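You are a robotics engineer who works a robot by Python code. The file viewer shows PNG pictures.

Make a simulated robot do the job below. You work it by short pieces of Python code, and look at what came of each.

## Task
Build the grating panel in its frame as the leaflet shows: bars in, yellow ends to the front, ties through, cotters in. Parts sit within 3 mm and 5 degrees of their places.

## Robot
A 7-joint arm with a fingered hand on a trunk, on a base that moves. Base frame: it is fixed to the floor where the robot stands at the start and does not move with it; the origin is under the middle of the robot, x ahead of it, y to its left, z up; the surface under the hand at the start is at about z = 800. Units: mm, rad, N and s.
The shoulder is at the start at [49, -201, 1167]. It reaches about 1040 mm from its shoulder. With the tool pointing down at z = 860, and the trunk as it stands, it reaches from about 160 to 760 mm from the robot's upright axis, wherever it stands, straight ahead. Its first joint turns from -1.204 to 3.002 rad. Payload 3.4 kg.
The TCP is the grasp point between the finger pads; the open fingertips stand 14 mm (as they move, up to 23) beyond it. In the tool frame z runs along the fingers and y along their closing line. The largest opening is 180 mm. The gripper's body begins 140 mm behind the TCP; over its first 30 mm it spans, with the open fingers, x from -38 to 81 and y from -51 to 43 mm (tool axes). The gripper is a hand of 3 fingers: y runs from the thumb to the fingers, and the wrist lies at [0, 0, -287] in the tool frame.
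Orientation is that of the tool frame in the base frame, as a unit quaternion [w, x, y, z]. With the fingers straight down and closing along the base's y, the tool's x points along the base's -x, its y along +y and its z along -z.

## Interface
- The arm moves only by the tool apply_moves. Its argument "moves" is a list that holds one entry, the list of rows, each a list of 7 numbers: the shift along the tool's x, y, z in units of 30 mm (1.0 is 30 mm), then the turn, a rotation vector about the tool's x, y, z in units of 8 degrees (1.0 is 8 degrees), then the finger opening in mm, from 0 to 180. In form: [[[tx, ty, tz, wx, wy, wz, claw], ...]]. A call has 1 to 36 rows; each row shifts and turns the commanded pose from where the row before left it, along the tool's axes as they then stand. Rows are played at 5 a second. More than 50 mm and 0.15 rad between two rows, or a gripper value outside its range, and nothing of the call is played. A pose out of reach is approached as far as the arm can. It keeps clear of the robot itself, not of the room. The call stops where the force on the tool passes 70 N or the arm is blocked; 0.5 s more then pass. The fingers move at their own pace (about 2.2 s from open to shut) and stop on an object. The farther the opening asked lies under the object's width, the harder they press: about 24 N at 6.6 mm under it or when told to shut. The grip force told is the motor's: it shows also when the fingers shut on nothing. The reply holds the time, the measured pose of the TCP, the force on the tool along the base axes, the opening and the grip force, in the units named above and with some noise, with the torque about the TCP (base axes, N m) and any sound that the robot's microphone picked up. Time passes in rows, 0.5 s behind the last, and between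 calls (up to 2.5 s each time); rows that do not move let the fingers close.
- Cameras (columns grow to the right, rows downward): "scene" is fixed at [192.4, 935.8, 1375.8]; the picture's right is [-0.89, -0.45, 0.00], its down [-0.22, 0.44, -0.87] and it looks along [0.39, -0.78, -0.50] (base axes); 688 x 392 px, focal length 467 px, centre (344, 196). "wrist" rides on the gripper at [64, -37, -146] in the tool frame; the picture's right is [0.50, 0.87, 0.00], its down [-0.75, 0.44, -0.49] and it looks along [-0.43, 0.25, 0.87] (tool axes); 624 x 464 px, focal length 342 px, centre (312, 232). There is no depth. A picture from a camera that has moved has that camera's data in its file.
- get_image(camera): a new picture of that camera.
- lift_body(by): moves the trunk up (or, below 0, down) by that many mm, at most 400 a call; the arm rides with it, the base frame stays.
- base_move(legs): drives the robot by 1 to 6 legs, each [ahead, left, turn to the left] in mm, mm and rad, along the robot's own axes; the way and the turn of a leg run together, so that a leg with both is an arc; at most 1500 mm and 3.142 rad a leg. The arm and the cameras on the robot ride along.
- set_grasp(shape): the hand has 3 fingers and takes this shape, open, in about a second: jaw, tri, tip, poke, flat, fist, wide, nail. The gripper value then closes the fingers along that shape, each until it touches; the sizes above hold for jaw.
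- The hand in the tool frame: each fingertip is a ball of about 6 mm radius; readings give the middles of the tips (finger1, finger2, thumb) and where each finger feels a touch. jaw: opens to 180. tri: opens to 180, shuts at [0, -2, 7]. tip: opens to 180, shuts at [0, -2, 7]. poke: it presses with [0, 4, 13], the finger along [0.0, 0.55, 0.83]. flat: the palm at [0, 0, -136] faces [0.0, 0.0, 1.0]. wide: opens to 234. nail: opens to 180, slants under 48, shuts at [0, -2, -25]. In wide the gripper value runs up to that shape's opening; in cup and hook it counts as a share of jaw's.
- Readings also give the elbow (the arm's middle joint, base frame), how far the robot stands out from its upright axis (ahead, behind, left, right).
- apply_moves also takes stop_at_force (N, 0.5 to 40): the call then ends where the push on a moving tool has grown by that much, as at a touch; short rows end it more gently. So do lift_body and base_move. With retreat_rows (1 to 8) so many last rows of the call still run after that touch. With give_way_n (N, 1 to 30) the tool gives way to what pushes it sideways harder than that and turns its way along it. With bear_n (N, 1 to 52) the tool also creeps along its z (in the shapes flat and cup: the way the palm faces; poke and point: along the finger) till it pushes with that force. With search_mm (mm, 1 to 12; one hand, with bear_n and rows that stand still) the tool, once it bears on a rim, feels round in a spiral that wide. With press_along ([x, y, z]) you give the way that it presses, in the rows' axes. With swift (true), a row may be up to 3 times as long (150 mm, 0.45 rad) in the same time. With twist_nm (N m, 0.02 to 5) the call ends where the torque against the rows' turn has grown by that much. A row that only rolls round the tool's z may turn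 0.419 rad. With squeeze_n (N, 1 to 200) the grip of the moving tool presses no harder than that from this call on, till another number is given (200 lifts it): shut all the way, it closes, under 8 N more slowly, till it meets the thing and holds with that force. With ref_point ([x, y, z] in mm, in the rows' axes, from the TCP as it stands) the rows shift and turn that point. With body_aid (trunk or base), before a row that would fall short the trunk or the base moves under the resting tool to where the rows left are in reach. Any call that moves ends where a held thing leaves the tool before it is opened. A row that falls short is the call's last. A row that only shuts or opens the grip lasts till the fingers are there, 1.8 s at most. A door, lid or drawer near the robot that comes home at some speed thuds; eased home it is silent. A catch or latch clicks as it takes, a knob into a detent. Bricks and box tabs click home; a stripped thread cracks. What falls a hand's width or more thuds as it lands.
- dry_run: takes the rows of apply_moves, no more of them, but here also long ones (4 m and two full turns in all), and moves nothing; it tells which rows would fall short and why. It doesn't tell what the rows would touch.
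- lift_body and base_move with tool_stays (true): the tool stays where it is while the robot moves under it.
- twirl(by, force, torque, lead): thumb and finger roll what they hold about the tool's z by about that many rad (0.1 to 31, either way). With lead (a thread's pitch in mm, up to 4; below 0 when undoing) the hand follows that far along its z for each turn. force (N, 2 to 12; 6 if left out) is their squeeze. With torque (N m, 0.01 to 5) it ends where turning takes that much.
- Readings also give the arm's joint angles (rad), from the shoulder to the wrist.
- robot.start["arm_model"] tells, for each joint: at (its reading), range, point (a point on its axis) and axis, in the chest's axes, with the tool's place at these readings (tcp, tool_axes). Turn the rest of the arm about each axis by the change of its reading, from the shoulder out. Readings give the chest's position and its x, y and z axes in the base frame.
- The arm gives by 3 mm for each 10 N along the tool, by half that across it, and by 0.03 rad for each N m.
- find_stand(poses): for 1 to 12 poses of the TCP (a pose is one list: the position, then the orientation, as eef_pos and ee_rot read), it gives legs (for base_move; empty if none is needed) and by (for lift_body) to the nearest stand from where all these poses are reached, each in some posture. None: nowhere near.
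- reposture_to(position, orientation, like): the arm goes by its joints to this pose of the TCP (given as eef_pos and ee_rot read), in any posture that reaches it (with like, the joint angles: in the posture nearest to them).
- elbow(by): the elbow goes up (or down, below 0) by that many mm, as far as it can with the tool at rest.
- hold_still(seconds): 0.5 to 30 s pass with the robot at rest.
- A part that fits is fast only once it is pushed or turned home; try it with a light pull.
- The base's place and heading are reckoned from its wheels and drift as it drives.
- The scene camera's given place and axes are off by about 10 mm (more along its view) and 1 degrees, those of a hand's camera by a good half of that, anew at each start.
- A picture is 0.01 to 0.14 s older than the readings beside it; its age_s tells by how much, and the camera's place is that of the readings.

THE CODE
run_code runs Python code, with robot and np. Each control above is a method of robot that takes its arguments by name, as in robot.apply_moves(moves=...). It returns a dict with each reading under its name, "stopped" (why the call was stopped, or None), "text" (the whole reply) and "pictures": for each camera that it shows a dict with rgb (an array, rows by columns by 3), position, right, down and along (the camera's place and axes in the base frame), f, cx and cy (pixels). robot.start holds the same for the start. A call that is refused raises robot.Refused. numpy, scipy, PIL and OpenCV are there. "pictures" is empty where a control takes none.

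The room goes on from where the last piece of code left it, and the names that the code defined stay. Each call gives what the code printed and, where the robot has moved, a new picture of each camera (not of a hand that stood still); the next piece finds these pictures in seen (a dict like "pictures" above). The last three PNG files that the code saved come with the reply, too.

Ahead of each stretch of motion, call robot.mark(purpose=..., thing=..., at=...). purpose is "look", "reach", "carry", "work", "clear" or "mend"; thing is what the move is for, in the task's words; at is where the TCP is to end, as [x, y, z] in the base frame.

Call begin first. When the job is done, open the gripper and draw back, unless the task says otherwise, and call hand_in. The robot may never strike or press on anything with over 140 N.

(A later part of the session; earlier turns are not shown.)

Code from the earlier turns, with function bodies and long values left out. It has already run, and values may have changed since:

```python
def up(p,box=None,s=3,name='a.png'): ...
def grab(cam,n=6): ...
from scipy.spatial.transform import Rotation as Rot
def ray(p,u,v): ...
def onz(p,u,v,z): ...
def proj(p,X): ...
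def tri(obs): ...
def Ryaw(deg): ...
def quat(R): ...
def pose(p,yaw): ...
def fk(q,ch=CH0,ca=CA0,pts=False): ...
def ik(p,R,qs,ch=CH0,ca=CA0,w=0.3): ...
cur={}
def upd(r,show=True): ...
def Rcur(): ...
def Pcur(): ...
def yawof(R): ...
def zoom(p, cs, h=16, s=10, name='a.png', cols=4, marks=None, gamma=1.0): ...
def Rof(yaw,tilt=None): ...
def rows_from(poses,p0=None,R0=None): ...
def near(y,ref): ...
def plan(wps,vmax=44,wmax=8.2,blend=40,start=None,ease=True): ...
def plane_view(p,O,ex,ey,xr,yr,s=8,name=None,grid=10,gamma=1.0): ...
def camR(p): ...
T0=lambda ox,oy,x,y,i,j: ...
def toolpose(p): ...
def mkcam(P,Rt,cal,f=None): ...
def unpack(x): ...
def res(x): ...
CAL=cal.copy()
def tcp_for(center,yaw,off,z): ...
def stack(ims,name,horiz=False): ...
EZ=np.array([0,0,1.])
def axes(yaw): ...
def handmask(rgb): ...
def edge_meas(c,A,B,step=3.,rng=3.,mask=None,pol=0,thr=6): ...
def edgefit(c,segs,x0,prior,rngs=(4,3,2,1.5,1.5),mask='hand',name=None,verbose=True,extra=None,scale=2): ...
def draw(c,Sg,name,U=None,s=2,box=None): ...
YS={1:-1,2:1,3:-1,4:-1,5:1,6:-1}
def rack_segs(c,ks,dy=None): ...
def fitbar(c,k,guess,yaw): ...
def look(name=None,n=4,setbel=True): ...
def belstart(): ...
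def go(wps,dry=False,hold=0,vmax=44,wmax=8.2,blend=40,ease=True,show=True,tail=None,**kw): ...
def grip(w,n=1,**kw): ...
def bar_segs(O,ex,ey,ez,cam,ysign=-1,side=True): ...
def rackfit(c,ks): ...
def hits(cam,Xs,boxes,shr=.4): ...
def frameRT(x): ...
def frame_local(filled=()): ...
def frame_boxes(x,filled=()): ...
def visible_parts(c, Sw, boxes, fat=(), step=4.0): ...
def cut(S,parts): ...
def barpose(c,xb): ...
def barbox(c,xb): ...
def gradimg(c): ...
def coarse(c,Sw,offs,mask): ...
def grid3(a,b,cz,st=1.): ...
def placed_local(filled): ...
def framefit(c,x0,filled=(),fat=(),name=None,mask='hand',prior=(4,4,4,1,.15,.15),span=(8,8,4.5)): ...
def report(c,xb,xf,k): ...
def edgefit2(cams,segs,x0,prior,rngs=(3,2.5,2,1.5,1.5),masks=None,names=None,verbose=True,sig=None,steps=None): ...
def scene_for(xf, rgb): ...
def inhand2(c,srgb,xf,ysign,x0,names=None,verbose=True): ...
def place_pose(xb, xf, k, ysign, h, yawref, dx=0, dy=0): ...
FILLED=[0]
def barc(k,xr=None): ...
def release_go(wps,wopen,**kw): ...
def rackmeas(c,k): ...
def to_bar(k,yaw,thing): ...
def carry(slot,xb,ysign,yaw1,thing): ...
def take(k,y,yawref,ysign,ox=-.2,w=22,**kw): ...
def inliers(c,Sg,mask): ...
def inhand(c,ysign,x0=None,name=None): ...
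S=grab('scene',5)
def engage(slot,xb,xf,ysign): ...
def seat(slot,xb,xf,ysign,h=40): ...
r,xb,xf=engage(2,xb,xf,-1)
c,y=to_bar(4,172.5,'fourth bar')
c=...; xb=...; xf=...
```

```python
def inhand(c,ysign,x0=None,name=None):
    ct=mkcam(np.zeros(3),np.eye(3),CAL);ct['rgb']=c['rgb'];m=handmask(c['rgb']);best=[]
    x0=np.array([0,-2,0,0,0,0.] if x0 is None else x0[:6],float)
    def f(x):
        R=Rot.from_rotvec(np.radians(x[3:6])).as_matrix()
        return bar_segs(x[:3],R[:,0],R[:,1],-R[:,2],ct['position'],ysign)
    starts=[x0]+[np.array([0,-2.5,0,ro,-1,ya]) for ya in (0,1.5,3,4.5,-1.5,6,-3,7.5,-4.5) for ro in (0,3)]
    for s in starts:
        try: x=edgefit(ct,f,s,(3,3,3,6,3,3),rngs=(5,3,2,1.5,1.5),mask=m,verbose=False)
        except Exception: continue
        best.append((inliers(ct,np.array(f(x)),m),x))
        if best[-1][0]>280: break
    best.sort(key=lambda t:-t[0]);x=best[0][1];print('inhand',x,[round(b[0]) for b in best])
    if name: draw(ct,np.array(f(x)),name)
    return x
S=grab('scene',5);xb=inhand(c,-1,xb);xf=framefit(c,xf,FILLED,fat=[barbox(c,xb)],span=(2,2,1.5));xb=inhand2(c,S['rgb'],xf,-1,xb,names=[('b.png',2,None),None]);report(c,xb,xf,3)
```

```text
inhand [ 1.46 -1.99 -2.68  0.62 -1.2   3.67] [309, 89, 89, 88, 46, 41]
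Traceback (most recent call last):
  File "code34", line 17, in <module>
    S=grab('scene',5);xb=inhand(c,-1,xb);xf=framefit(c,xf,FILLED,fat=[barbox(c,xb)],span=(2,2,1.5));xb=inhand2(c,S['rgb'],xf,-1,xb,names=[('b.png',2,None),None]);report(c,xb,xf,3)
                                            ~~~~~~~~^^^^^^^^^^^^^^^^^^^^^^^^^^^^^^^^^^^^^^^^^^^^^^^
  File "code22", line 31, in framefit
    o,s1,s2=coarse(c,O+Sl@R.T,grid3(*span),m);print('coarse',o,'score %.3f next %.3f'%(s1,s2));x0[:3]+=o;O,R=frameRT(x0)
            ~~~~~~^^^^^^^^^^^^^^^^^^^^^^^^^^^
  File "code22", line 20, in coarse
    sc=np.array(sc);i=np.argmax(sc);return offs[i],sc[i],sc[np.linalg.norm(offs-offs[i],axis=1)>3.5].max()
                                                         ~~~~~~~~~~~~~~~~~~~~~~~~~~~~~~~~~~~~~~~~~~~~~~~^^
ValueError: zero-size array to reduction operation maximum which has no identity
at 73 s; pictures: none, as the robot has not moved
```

```python
xf=framefit(c,xf,FILLED,fat=[barbox(c,xb)],span=(3,3,3));xb=inhand2(c,S['rgb'],xf,-1,xb,names=[('b.png',2,None),None]);report(c,xb,xf,3)
r,xb,xf=engage(3,xb,xf,-1)
if not r['stopped']:
    ok,xb,xf=seat(3,xb,xf,-1,25.5);print(ok)
up(grab('scene',5),(320,130,470,240),8,'c.png')
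```

```text
coarse [0. 0. 0.] score 0.107 next 0.078
fit [502.08  73.22 876.09   2.36  -0.13  -0.19] sd [0.03 0.05 0.05 0.02 0.04 0.03] n 633 med|r| 0.11
fit [ 0.44 -1.73 -1.48  0.78 -1.41  3.72 -1.49 -2.51] sd [0.13 0.08 0.3  0.08 0.17 0.05 0.44 0.32] [(351, 0.11), (53, 0.15)]
end -97 bottom in frame [ 0.09  7.91 17.27]
end 97 bottom in frame [-0.43 -5.28 11.98]
t 74.2 pos [500.5, 88.4, 902.8] yaw -173.92 tilt [ 1.4 -0.5] F [-0.1, -0.3, -2.3] T [0.01, 0.01, 0.01] w 4.6 gf 24.8 stop None
    fingertips: [[0.7, 4.5, 6.6], [-2.9, 3.7, 4.5], [-0.1, -7.0, 6.2]] | touch: [-, -, [-0.1, -4.1, 5.6]] | joint angles: [1.913, 0.897, -1.801, 1.953, -1.477, 1.48, -0.648] | joints allow a turn about the tool's z of: [3.665, -2.269]
cam TCP [500.01  88.33 902.07] yaw -173.90 tilt [ 1.45 -0.7 ] minus belief [-1.1   0.84  0.48] [ 0.11  0.21 -0.  ]
inhand [ 0.45 -1.72 -1.58  0.82 -0.76  3.51] [305]
coarse [0. 0. 0.] score 0.102 next 0.077
fit [501.85  73.09 875.65   2.41  -0.2   -0.23] sd [0.03 0.04 0.04 0.02 0.03 0.03] n 671 med|r| 0.11
fit [ 0.48 -1.69 -1.46  0.83 -0.85  3.54  0.21 -1.73] sd [0.12 0.08 0.31 0.08 0.17 0.05 0.47 0.32] [(347, 0.13), (53, 0.18)]
end -97 bottom in frame [-0.55  0.86 -8.63]
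end 97 bottom in frame [-0.55  1.34 -7.51]
t 76.2 pos [502.1, 88.2, 872.3] yaw -173.91 tilt [ 1.43 -0.96] F [-0.6, -1.6, -0.5] T [0.01, 0.02, 0.02] w 4.6 gf 24.3 stop None
    fingertips: [[0.7, 4.5, 6.6], [-2.9, 3.7, 4.5], [-1.1, -6.2, 5.6]] | touch: [-, -, [0.3, -2.6, 6.1]] | joint angles: [1.866, 0.892, -1.819, 1.953, -1.529, 1.442, -0.637] | joints allow a turn about the tool's z of: [3.665, -2.269]
cam TCP [501.52  87.57 872.91] yaw -173.90 tilt [ 1.61 -1.07] minus belief [0.6  0.26 0.76] [-0.1  -0.48  0.14]
inhand [ 0.18 -1.69 -2.22  1.03 -1.55  3.79] [302]
coarse [1. 0. 0.] score 0.101 next 0.073
fit [502.07  73.52 875.85   2.41  -0.24  -0.26] sd [0.02 0.04 0.03 0.01 0.03 0.02] n 741 med|r| 0.11
end -97 bottom in frame [ -0.12   0.08 -36.22]
end 97 bottom in frame [ -0.12  -0.36 -37.14]
True
at 76 s; pictures: scene, wrist, b.png, c.png
```

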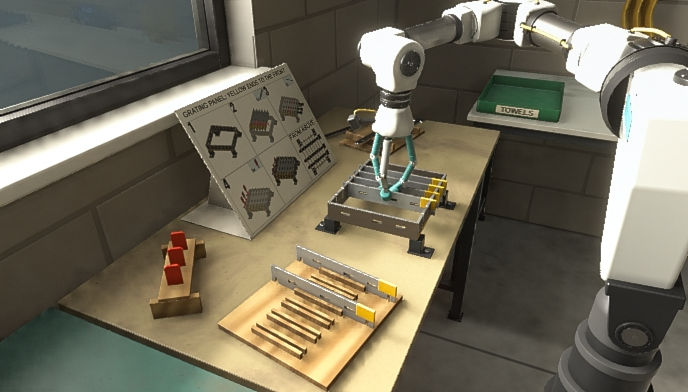

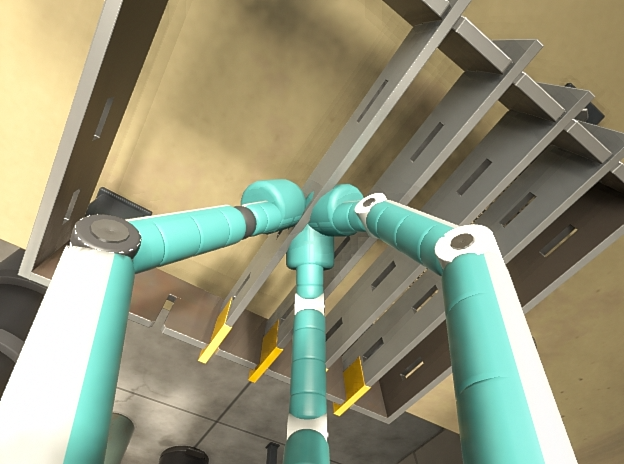

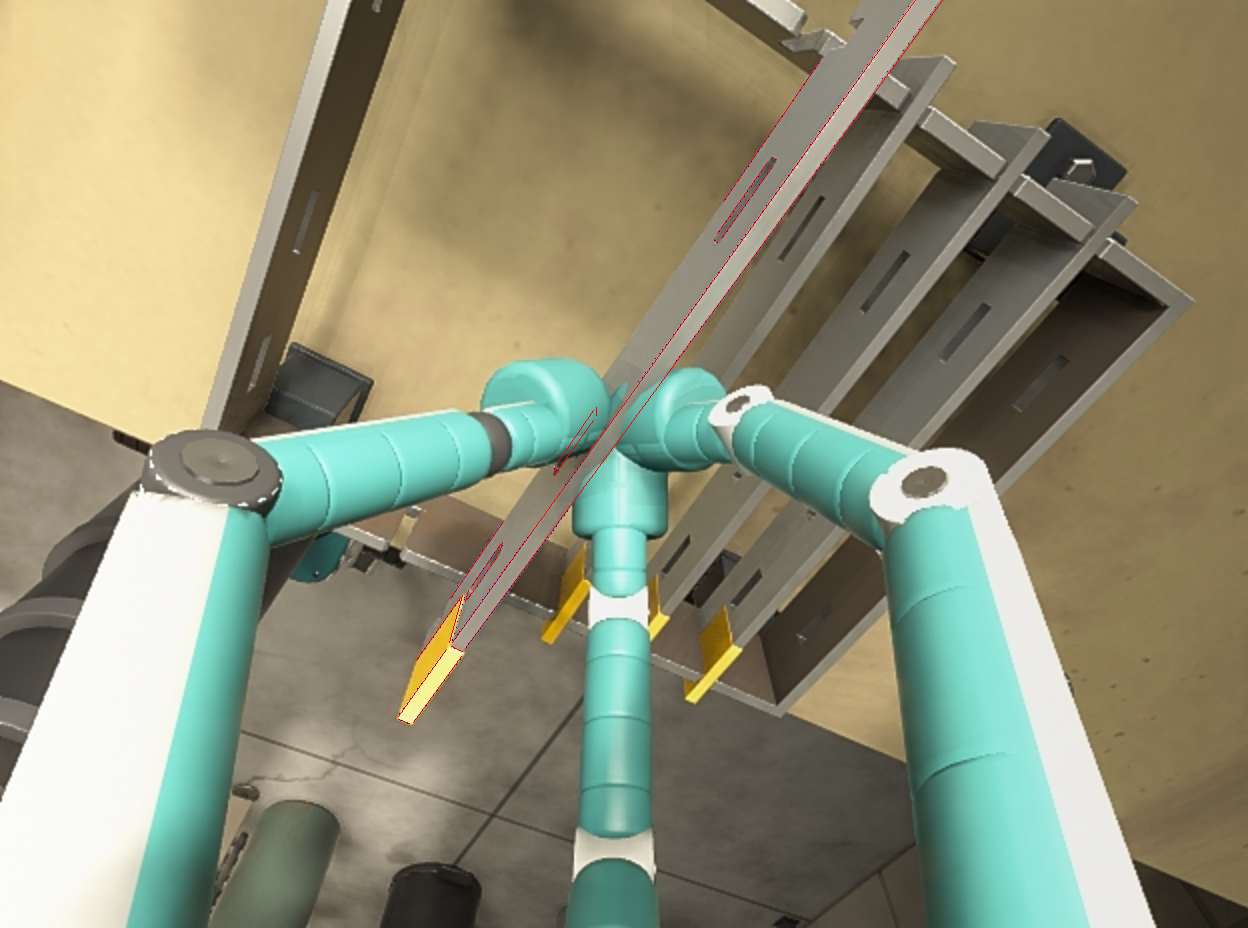

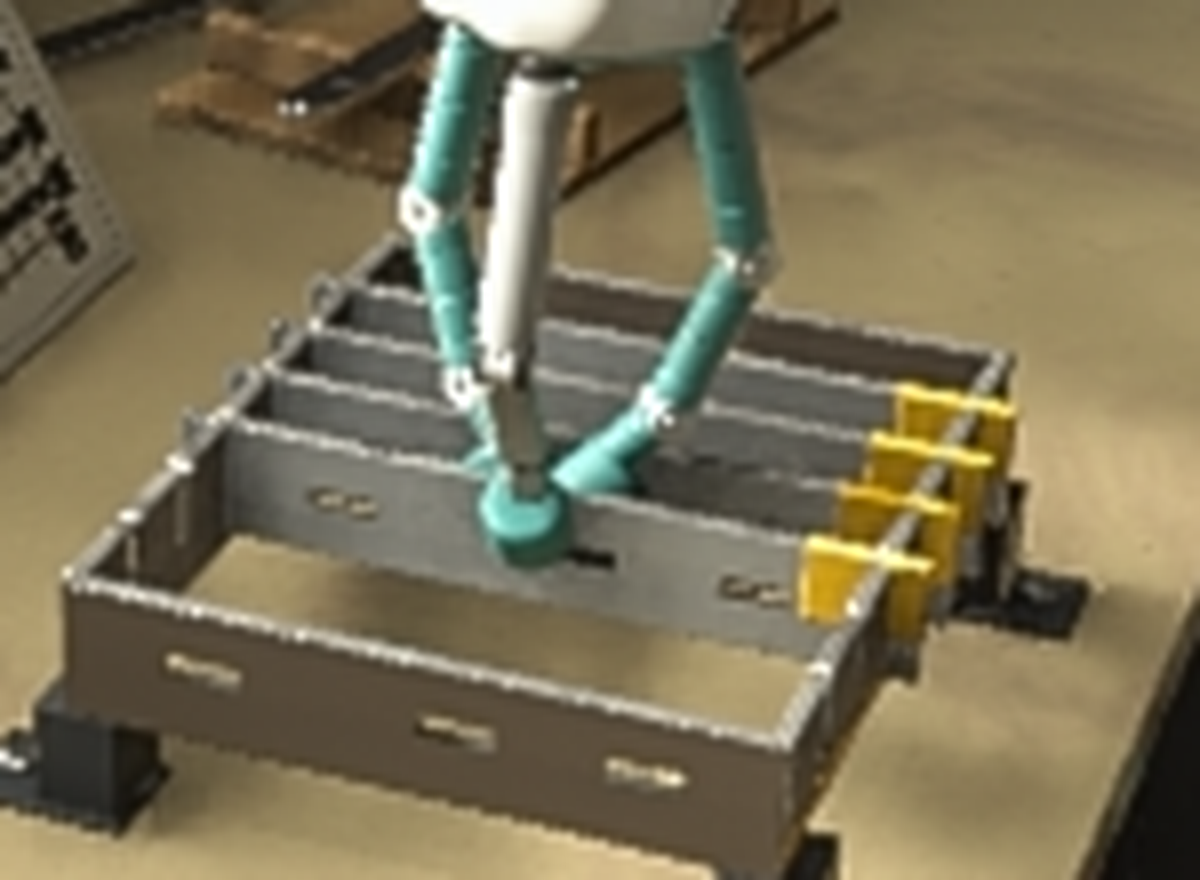

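```python
FILLED.append(3)
c,y=to_bar(3,172.6,'fifth bar')
if np.linalg.norm(y[:3]-barc(3))<5:
    c,xb=take(3,y,172.5,-1,ox=-.6)
    if c is not None and 2<cur['gripper_width']<6 and abs(xb[0])<3:
        c,xb,xf=carry(4,xb,-1,182.35,'fifth bar')
```

```text
t 80.0 pos [499.6, 400.3, 890.7] yaw 172.66 tilt [-0.01 -0.23] F [-0.5, 0.0, -0.5] T [-0.01, -0.03, -0.01] w 24.2 gf 0.0 stop None
    fingertips: [[16.2, 9.1, 7.0], [-15.9, 8.5, 7.1], [0.0, -17.7, 6.9]] | joint angles: [1.843, 0.098, -1.754, 1.504, -1.388, 1.424, -0.07] | joints allow a turn about the tool's z of: [3.142, -2.793]
cam TCP [498.48 400.89 892.17] yaw 172.63 tilt [-0.16 -0.17] minus belief [-0.1   0.02  2.17] [-0.17  0.16  0.03]
coarse [0.  2.  1.5] 0.103 0.1
fit [512.23 514.68 848.84  -7.39] sd [0.13 0.03 0.09 0.02] n 392 med|r| 0.16
fit [498.09 405.79 848.84  -7.39] sd [0.21 0.03 0.02 0.02] n 220 med|r| 0.12
t 82.8 pos [498.9, 403.7, 846.9] yaw 172.66 tilt [-0.01 -0.11] F [0.1, 0.3, 0.7] T [0.01, -0.01, 0.01] w 4.8 gf 24.3 stop None
    mean force: [0.19, 0.06, 0.13] | fingertips: [[0.8, 4.2, 6.0], [-2.6, 3.7, 4.8], [0.1, -7.3, 5.5]] | touch: [[0.1, 2.9, 6.3], -, [0.6, -3.6, 5.5]] | joint angles: [1.784, 0.082, -1.794, 1.496, -1.442, 1.372, -0.061] | joints allow a turn about the tool's z of: [3.142, -2.793]
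cam TCP [498.64 403.83 847.61] yaw 172.70 tilt [-0.07 -0.04] minus belief [ 0.28  0.6  -2.43] [-0.04  0.07  0.09]
inhand [ 0.26 -2.07 -1.29  0.06 -0.4   0.72] [290]
t 85.5 pos [499.2, 120.9, 921.7] yaw -177.59 tilt [0.22 0.35] F [-0.5, 0.1, -2.2] T [0.01, 0.03, 0.01] w 4.3 gf 24.2 stop None
    fingertips: [[0.8, 4.2, 6.0], [-2.6, 3.7, 4.8], [0.1, -7.3, 5.5]] | touch: [-, -, [0.0, -3.7, 6.5]] | joint angles: [1.913, 0.824, -1.754, 1.916, -1.421, 1.51, -0.545] | joints allow a turn about the tool's z of: [3.491, -2.443]
cam TCP [499.61 119.96 922.02] yaw -177.60 tilt [-0.04  0.32] minus belief [-0.56  0.28 -2.98] [0.32 0.04 0.05]
inhand [ 0.28 -1.92 -1.6   0.77 -1.12  3.52] [314, 93, 91, 64, 47, 45]
coarse [ 0. -2.  0.] score 0.104 next 0.085
fit [501.62  72.07 875.35   2.43  -0.16  -0.09] sd [0.03 0.03 0.05 0.02 0.04 0.03] n 601 med|r| 0.13
fit [ 0.29 -1.91 -1.6   0.77 -1.14  3.52 -1.34 -1.91] sd [0.13 0.08 0.3  0.08 0.17 0.04 0.42 0.32] [(357, 0.12), (54, 0.18)]
end -97 bottom in frame [-0.18  8.47 14.63]
end 97 bottom in frame [-0.59 -3.46 10.25]
at 86 s; pictures: scene, wrist, a.png, b.png
```

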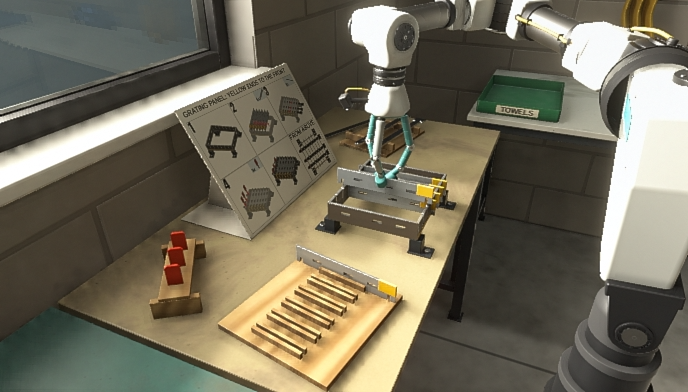

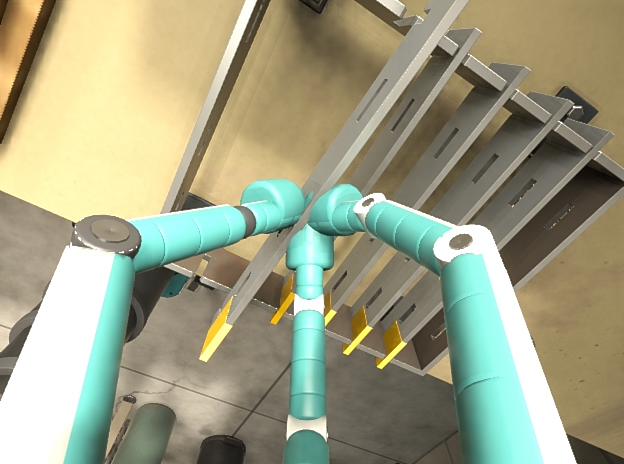

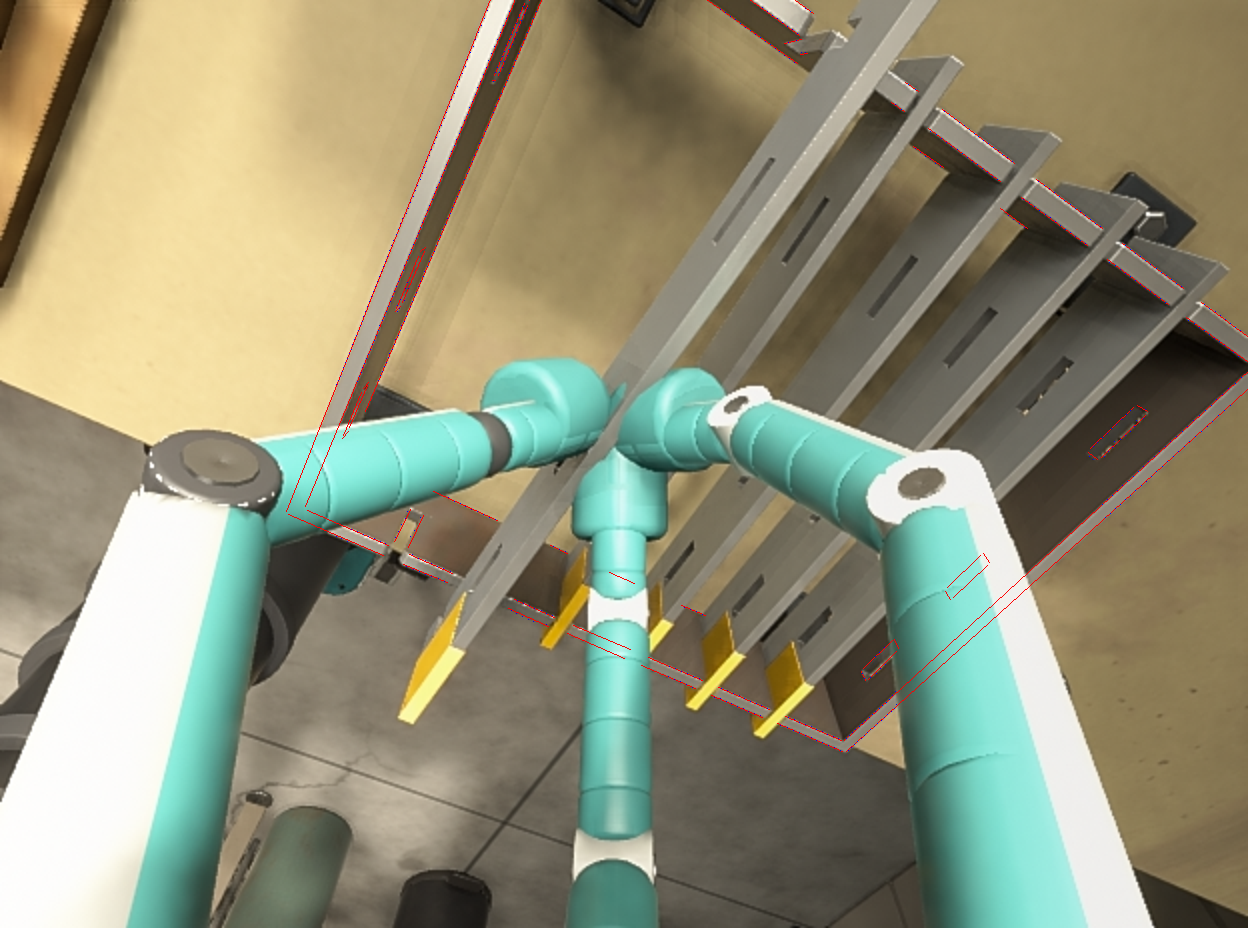

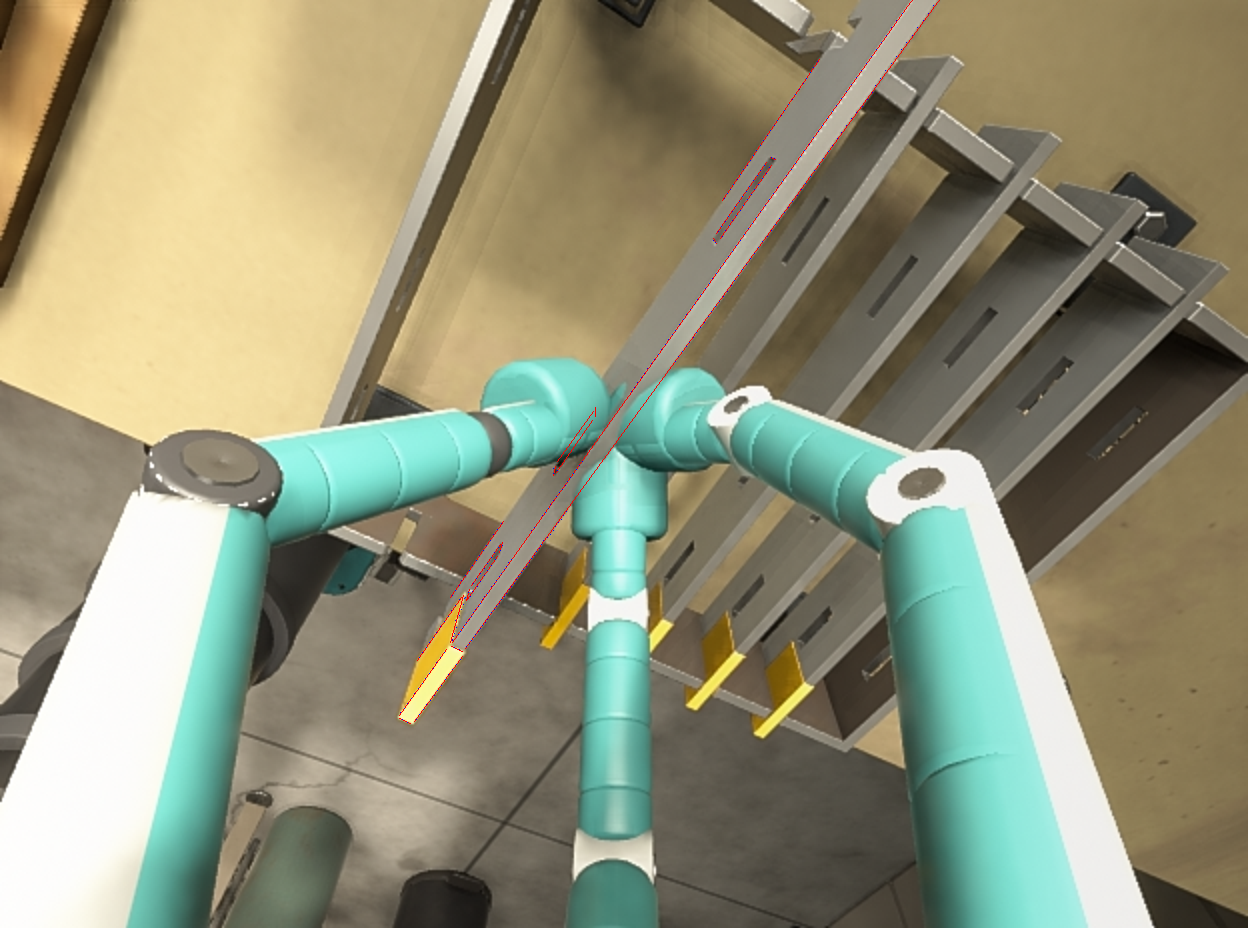

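```python
r,xb,xf=engage(4,xb,xf,-1)
if not r['stopped']:
    ok,xb,xf=seat(4,xb,xf,-1,25.5);print(ok)
up(grab('scene',5),(320,130,470,240),8,'c.png')
```

```text
t 87.2 pos [499.5, 117.4, 899.7] yaw -174.37 tilt [ 1.08 -0.98] F [-0.8, -0.3, -3.8] T [-0.04, -0.01, 0.0] w 4.3 gf 24.6 stop None
    fingertips: [[0.3, 3.8, 5.8], [-2.6, 3.7, 4.8], [0.1, -7.3, 5.5]] | touch: [-, -, [0.1, -4.3, 5.4]] | joint angles: [1.883, 0.82, -1.77, 1.939, -1.478, 1.489, -0.574] | joints allow a turn about the tool's z of: [3.665, -2.269]
cam TCP [497.81 117.28 900.54] yaw -174.34 tilt [ 1.12 -1.01] minus belief [-1.68 -0.87 -0.1 ] [-0.16  0.16 -0.3 ]
inhand [ 0.19 -1.86 -1.43  0.85 -0.51  3.85] [311]
coarse [-1.   0.   1.5] score 0.103 next 0.077
fit [500.64  72.1  876.84   2.44  -0.26  -0.22] sd [0.02 0.02 0.04 0.02 0.03 0.03] n 633 med|r| 0.13
fit [ 0.23 -1.79 -1.2   0.89 -0.67  3.9  -0.11 -1.79] sd [0.13 0.08 0.31 0.08 0.17 0.05 0.5  0.31] [(355, 0.14), (57, 0.14)]
end -97 bottom in frame [ -0.6    0.17 -11.19]
end 97 bottom in frame [ -0.61  -2.13 -10.61]
t 89.2 pos [499.2, 118.1, 873.1] yaw -173.68 tilt [ 1.08 -0.86] F [-2.5, 0.7, -0.7] T [0.0, -0.01, -0.01] w 4.4 gf 23.8 stop None
    fingertips: [[0.3, 3.8, 5.8], [-2.6, 3.7, 4.8], [0.1, -7.3, 5.5]] | touch: [-, -, [-0.2, -4.2, 5.5]] | joint angles: [1.855, 0.815, -1.803, 1.934, -1.513, 1.443, -0.585] | joints allow a turn about the tool's z of: [3.491, -2.269]
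cam TCP [501.41 118.2  873.25] yaw -173.69 tilt [ 1.   -0.86] minus belief [ 2.81 -0.02 -0.19] [ 0.24 -0.04 -0.03]
inhand [-0.15 -2.05 -2.05  0.96 -0.98  3.93] [310]
coarse [ 2.   0.  -1.5] score 0.099 next 0.078
fit [502.88  72.46 875.62   2.4   -0.2   -0.17] sd [0.02 0.02 0.03 0.02 0.02 0.03] n 635 med|r| 0.12
end -97 bottom in frame [ -0.01   0.03 -35.83]
end 97 bottom in frame [ -0.01  -0.1  -36.53]
True
at 89 s; pictures: scene, wrist, c.png
```

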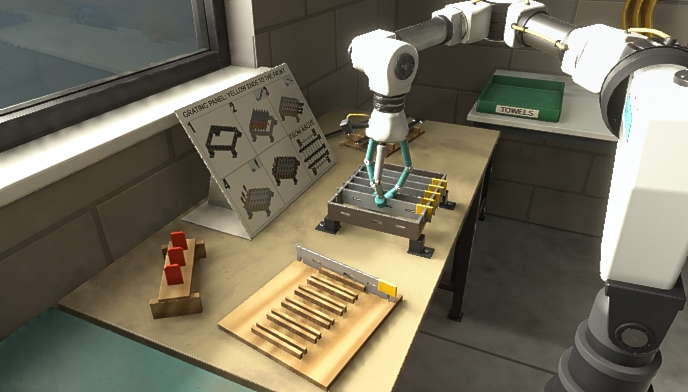

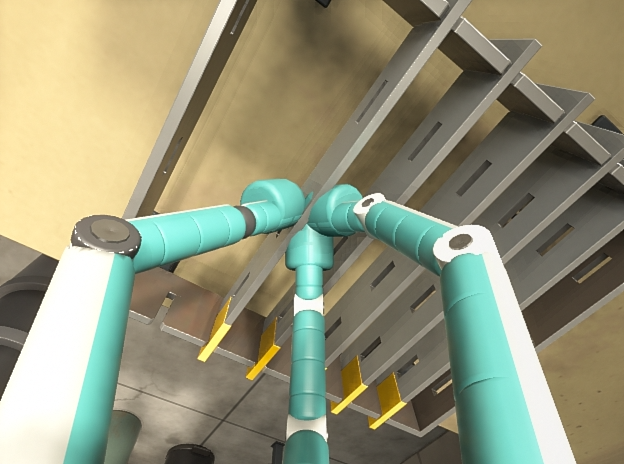

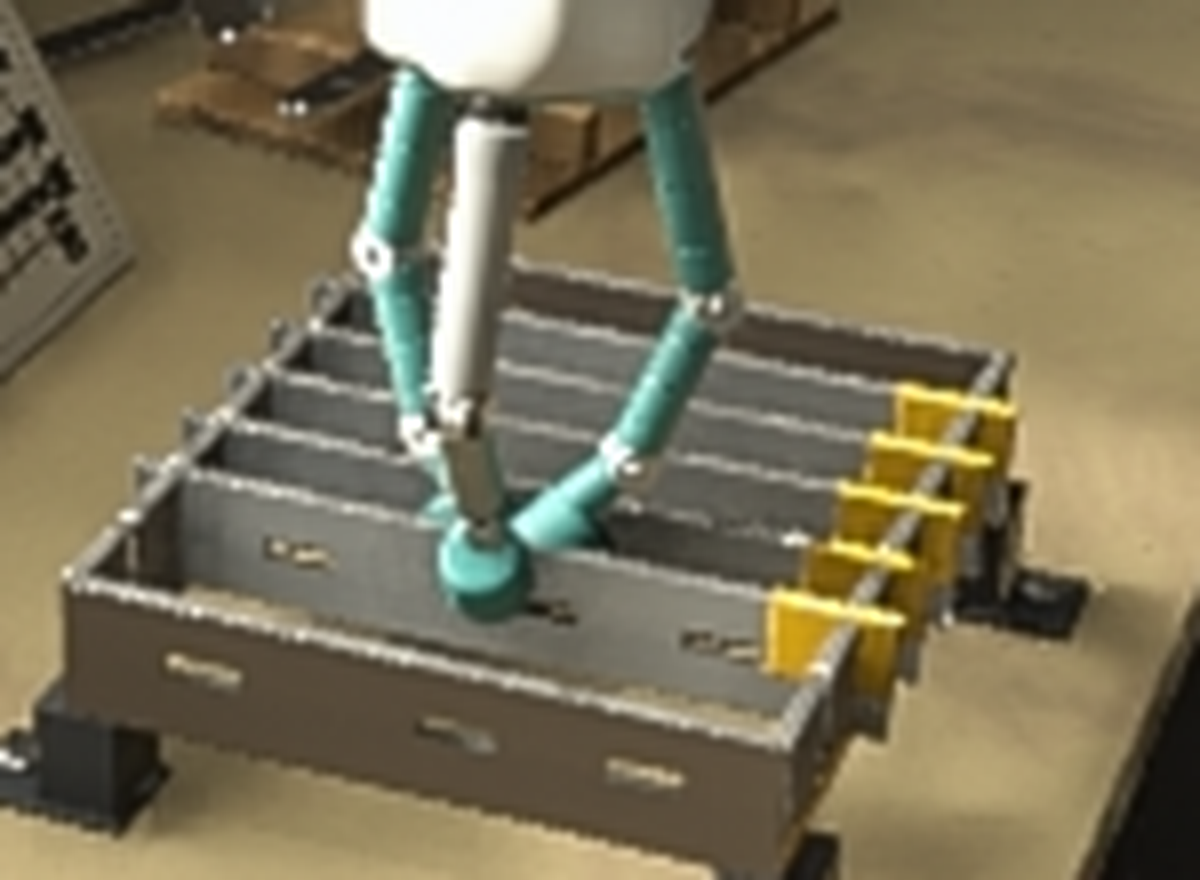

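```python
FILLED.append(4);XR=np.r_[512.8,513.8,847.7,-7.4]
def rackmeas(c,k):
    def g(y):
        ex,ey=axes(y[3]);return bar_segs(y[:3],ex,ey,EZ,c['position'],YS[k],side=True)
    m=handmask(c['rgb']);x=np.r_[barc(k),XR[3]]
    o,s1,s2=coarse(c,np.array(g(x)),grid3(5,5,0),m);print('coarse',o,round(s1,3),round(s2,3))
    return edgefit(c,g,x+np.r_[o,0],[2,2,.7,.5],rngs=(3,2,1.5),mask=m,name='a.png')
c,y=to_bar(1,172.6,'sixth bar');print(y[:3]-barc(1))
```

```text
t 92.3 pos [487.8, 329.9, 885.9] yaw 172.78 tilt [-0.03 -0.46] F [-0.3, 0.4, 0.1] T [-0.04, -0.01, 0.0] w 23.9 gf 0.1 stop None
    fingertips: [[16.3, 8.4, 8.1], [-14.6, 8.9, 6.8], [-1.0, -18.1, 7.6]] | joint angles: [1.834, 0.279, -1.751, 1.695, -1.429, 1.429, -0.059] | joints allow a turn about the tool's z of: [3.142, -2.793]
cam TCP [485.62 329.93 887.45] yaw 172.83 tilt [ 0.02 -0.34] minus belief [-3.22  0.58 -2.55] [-0.34 -0.02  0.23]
coarse [-2.  3.  0.] 0.093 0.091
fit [488.41 335.01 847.98  -7.26] sd [0.16 0.04 0.29 0.02] n 330 med|r| 0.12
[-0.82  2.69  0.28]
at 92 s; pictures: scene, wrist, a.png
```

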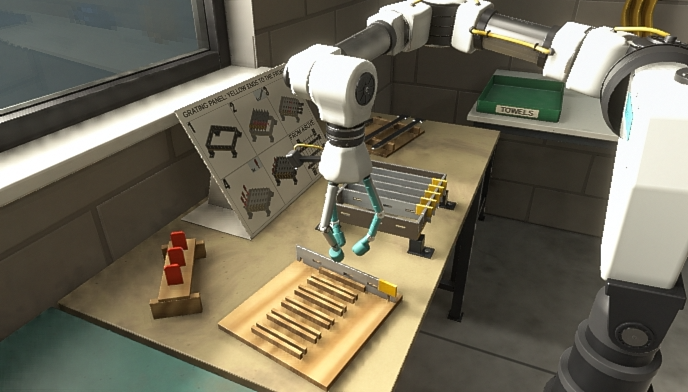

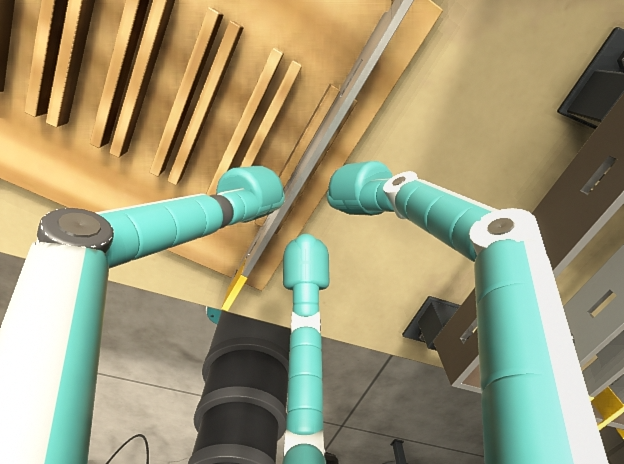

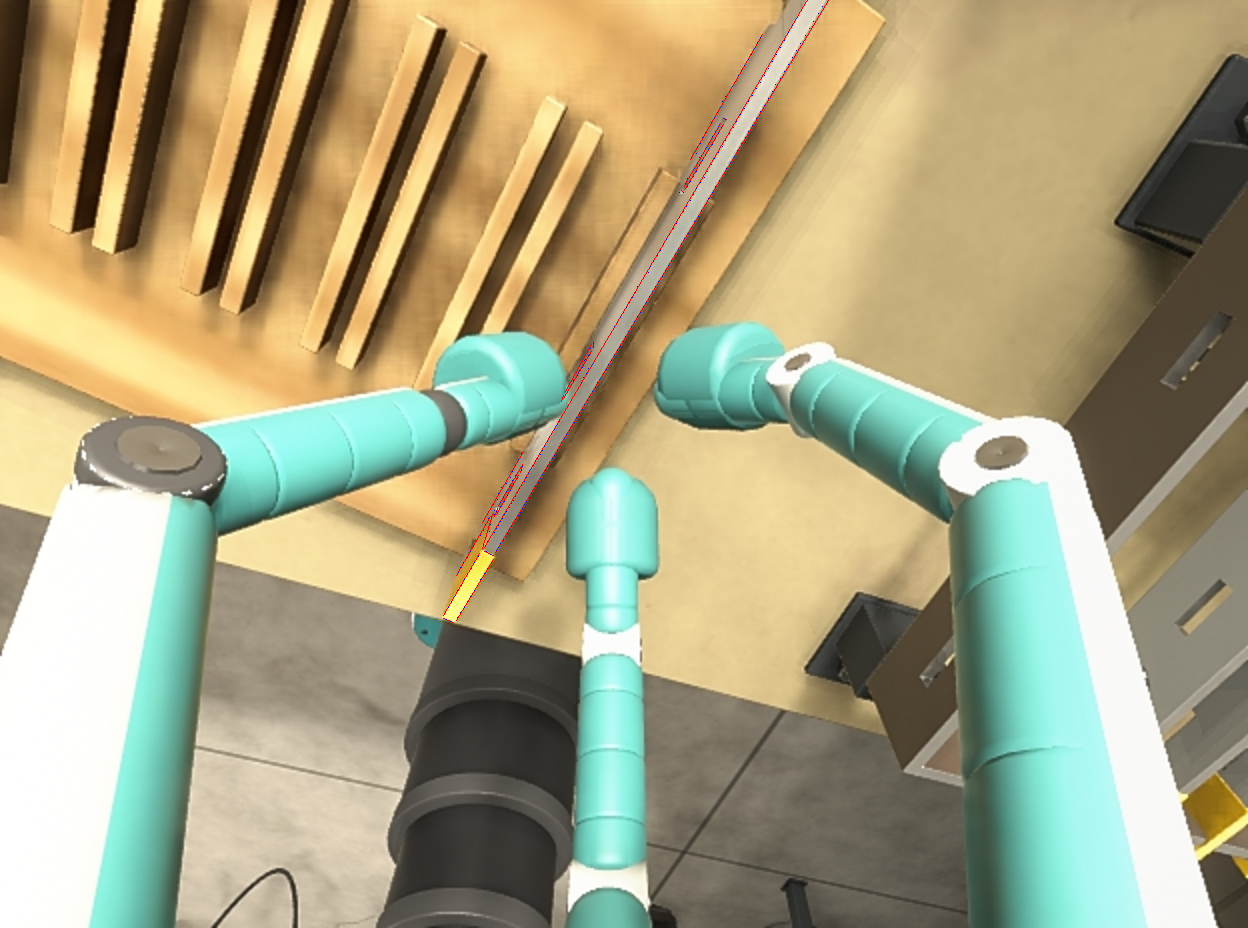

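```python
c,xb=take(1,y,172.5,-1,ox=-.4)
if c is not None and 2<cur['gripper_width']<6 and abs(xb[0])<3:
    c,xb,xf=carry(5,xb,-1,183.5,'sixth bar')
```

```text
t 95.0 pos [489.8, 332.1, 849.2] yaw 172.89 tilt [0.26 0.44] F [-1.2, -0.5, -0.5] T [-0.05, 0.0, 0.01] w 4.6 gf 24.3 stop None
    mean force: [0.24, -0.28, 0.15] | fingertips: [[3.2, 4.1, 6.8], [-3.4, 4.5, 6.1], [0.5, -7.6, 5.9]] | touch: [-, -, [0.1, -4.6, 6.0]] | joint angles: [1.801, 0.271, -1.794, 1.689, -1.47, 1.367, -0.056] | joints allow a turn about the tool's z of: [3.491, -2.793]
cam TCP [489.05 331.94 849.99] yaw 172.70 tilt [0.13 0.31] minus belief [ 0.56 -0.54  0.81] [ 0.31 -0.13 -0.04]
inhand [-0.72 -2.9   2.1  -2.09 -0.77  0.31] [258, 258, 258, 258, 253, 101, 93, 92, 90, 78, 63, 57, 54, 53, 50, 50, 48, 42, 42]
t 97.5 pos [501.1, 151.7, 925.0] yaw -176.68 tilt [-0.11 -0.  ] F [0.4, -0.3, -2.4] T [-0.03, 0.0, 0.0] w 5.0 gf 23.9 stop None
    fingertips: [[3.2, 4.1, 6.8], [-3.4, 4.5, 6.1], [-0.4, -7.4, 5.4]] | touch: [-, -, [0.2, -4.1, 4.7]] | joint angles: [1.885, 0.742, -1.719, 1.888, -1.422, 1.524, -0.501] | joints allow a turn about the tool's z of: [3.491, -2.443]
cam TCP [500.79 152.6  925.  ] yaw -176.74 tilt [-0.09 -0.  ] minus belief [ 0.84  1.72 -0.  ] [-0.    0.09 -0.24]
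inhand [-0.9  -2.02  1.35  2.85 -0.86  1.46] [277, 277, 277, 277, 277, 272, 79, 56, 54, 54, 52, 50, 50, 46, 46, 43, 43, 38, 36]
coarse [ 0. -1.  0.] score 0.105 next 0.090
fit [501.72  73.24 875.74   2.4   -0.15  -0.21] sd [0.03 0.03 0.06 0.02 0.04 0.04] n 537 med|r| 0.18
fit [-0.91 -2.04  1.3   2.84 -0.82  1.45 -1.5  -1.93] sd [0.14 0.08 0.31 0.08 0.17 0.04 0.44 0.31] [(328, 0.13), (57, 0.17)]
end -97 bottom in frame [ 0.95  4.06 14.16]
end 97 bottom in frame [ 0.9   2.16 10.29]
at 97 s; pictures: scene, wrist, a.png, b.png
```

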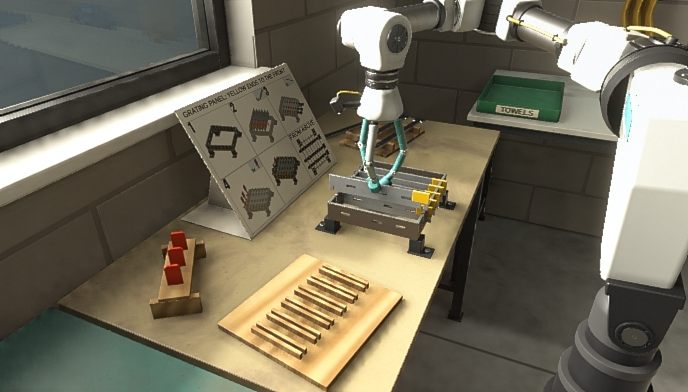

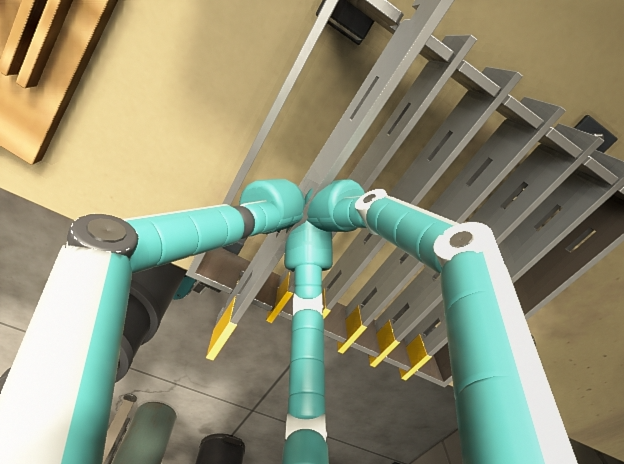

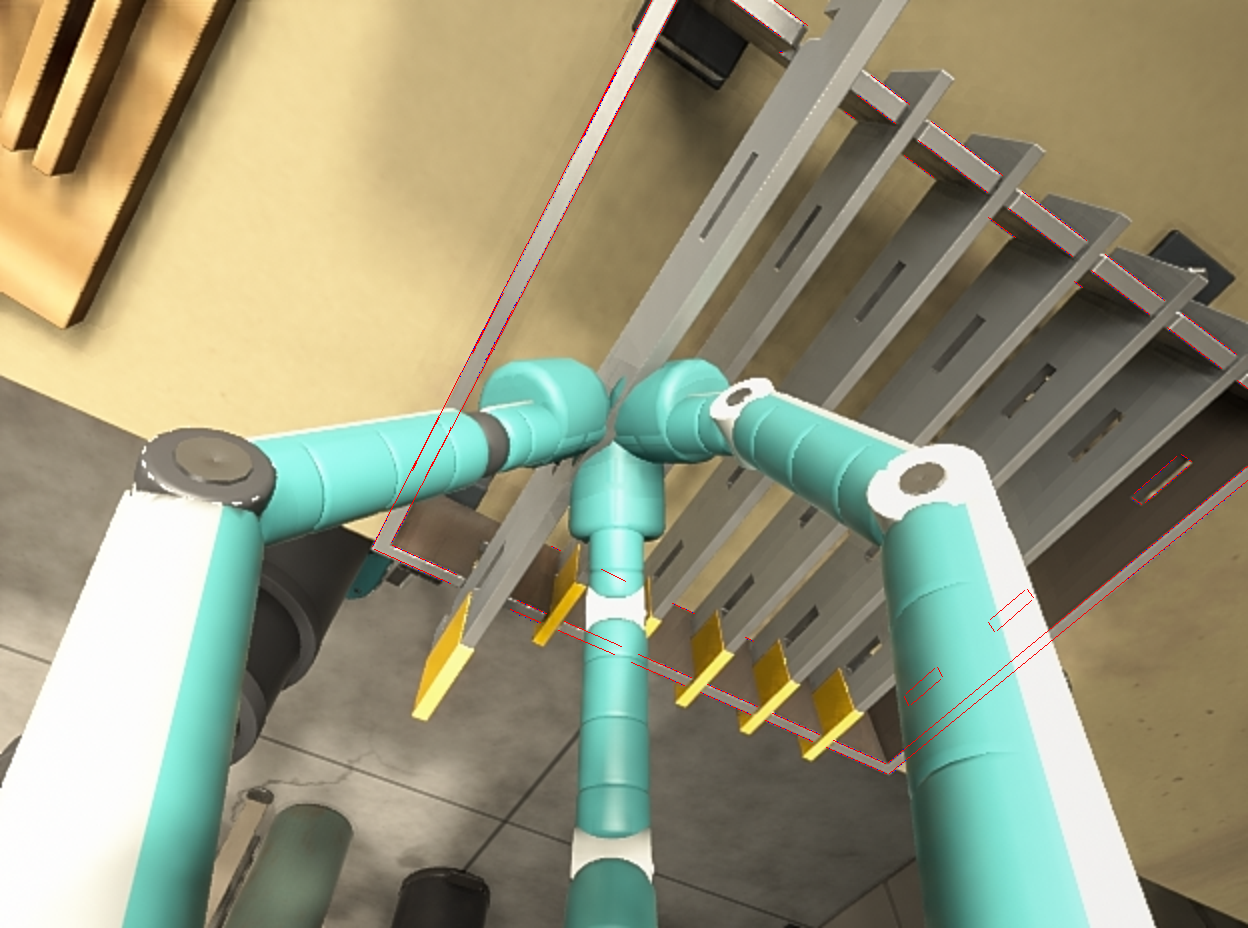

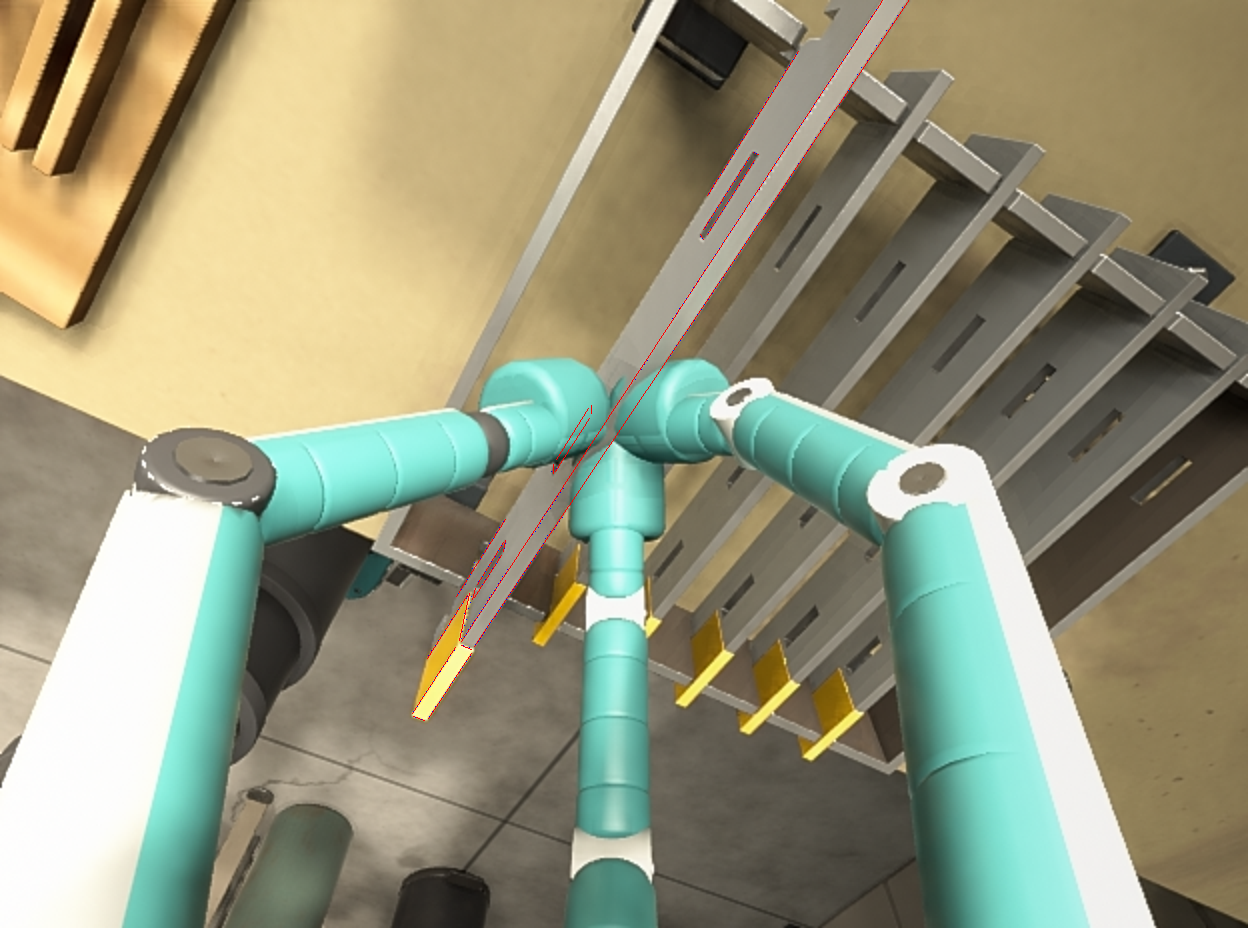

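```python
r,xb,xf=engage(5,xb,xf,-1)
if not r['stopped']:
    ok,xb,xf=seat(5,xb,xf,-1,25.5);print(ok)
S=grab('scene',8);up(S,(320,130,470,250),8,'c.png')
def scene_sum():
    return grab('scene',10)
```

```text
t 99.2 pos [500.5, 148.7, 904.4] yaw -176.19 tilt [ 1.35 -2.71] F [0.5, 0.4, -4.0] T [-0.04, -0.02, 0.01] w 5.0 gf 23.8 stop None
    fingertips: [[3.2, 4.1, 6.8], [-3.4, 4.5, 6.1], [-0.4, -7.4, 5.4]] | touch: [-, -, [-0.4, -3.6, 5.3]] | joint angles: [1.899, 0.717, -1.77, 1.913, -1.468, 1.506, -0.468] | joints allow a turn about the tool's z of: [3.491, -2.443]
cam TCP [499.21 148.38 905.25] yaw -176.20 tilt [ 1.23 -2.74] minus belief [-0.08 -2.95  1.3 ] [ 0.2  -0.06 -0.07]
inhand [-0.96 -2.01  1.46  3.   -1.05  1.49] [285]
coarse [ 0.  -1.   1.5] score 0.100 next 0.086
fit [501.59  71.75 876.46   2.34  -0.21  -0.15] sd [0.03 0.02 0.05 0.02 0.03 0.04] n 581 med|r| 0.23
fit [-0.94 -1.99  1.57  3.03 -1.12  1.51 -0.24 -1.79] sd [0.14 0.08 0.31 0.08 0.18 0.05 0.42 0.31] [(329, 0.14), (57, 0.1)]
end -97 bottom in frame [-0.26 -1.16 -8.28]
end 97 bottom in frame [-0.26 -1.41 -8.91]
t 101.6 pos [499.7, 150.2, 876.6] yaw -175.72 tilt [ 1.49 -3.15] F [0.2, 0.3, -1.8] T [0.02, -0.02, 0.03] w 5.1 gf 24.7 stop None
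    fingertips: [[3.2, 4.1, 6.8], [-3.4, 4.5, 6.1], [-0.4, -7.4, 5.4]] | touch: [-, -, [-0.8, -4.0, 5.0]] | joint angles: [1.855, 0.705, -1.789, 1.918, -1.52, 1.475, -0.456] | joints allow a turn about the tool's z of: [3.491, -2.443]
cam TCP [500.26 149.96 876.98] yaw -175.64 tilt [ 1.45 -3.1 ] minus belief [0.9  0.11 1.12] [0.06 0.02 0.48]
inhand [-0.94 -2.17  0.36  3.24 -0.98  1.78] [300]
coarse [2. 0. 0.] score 0.100 next 0.091
fit [503.22  71.4  877.     2.51  -0.2   -0.23] sd [0.04 0.02 0.04 0.01 0.03 0.05] n 614 med|r| 0.16
end -97 bottom in frame [ -0.49   0.82 -36.33]
end 97 bottom in frame [ -0.49   0.99 -36.12]
True
at 102 s; pictures: scene, wrist, c.png
```

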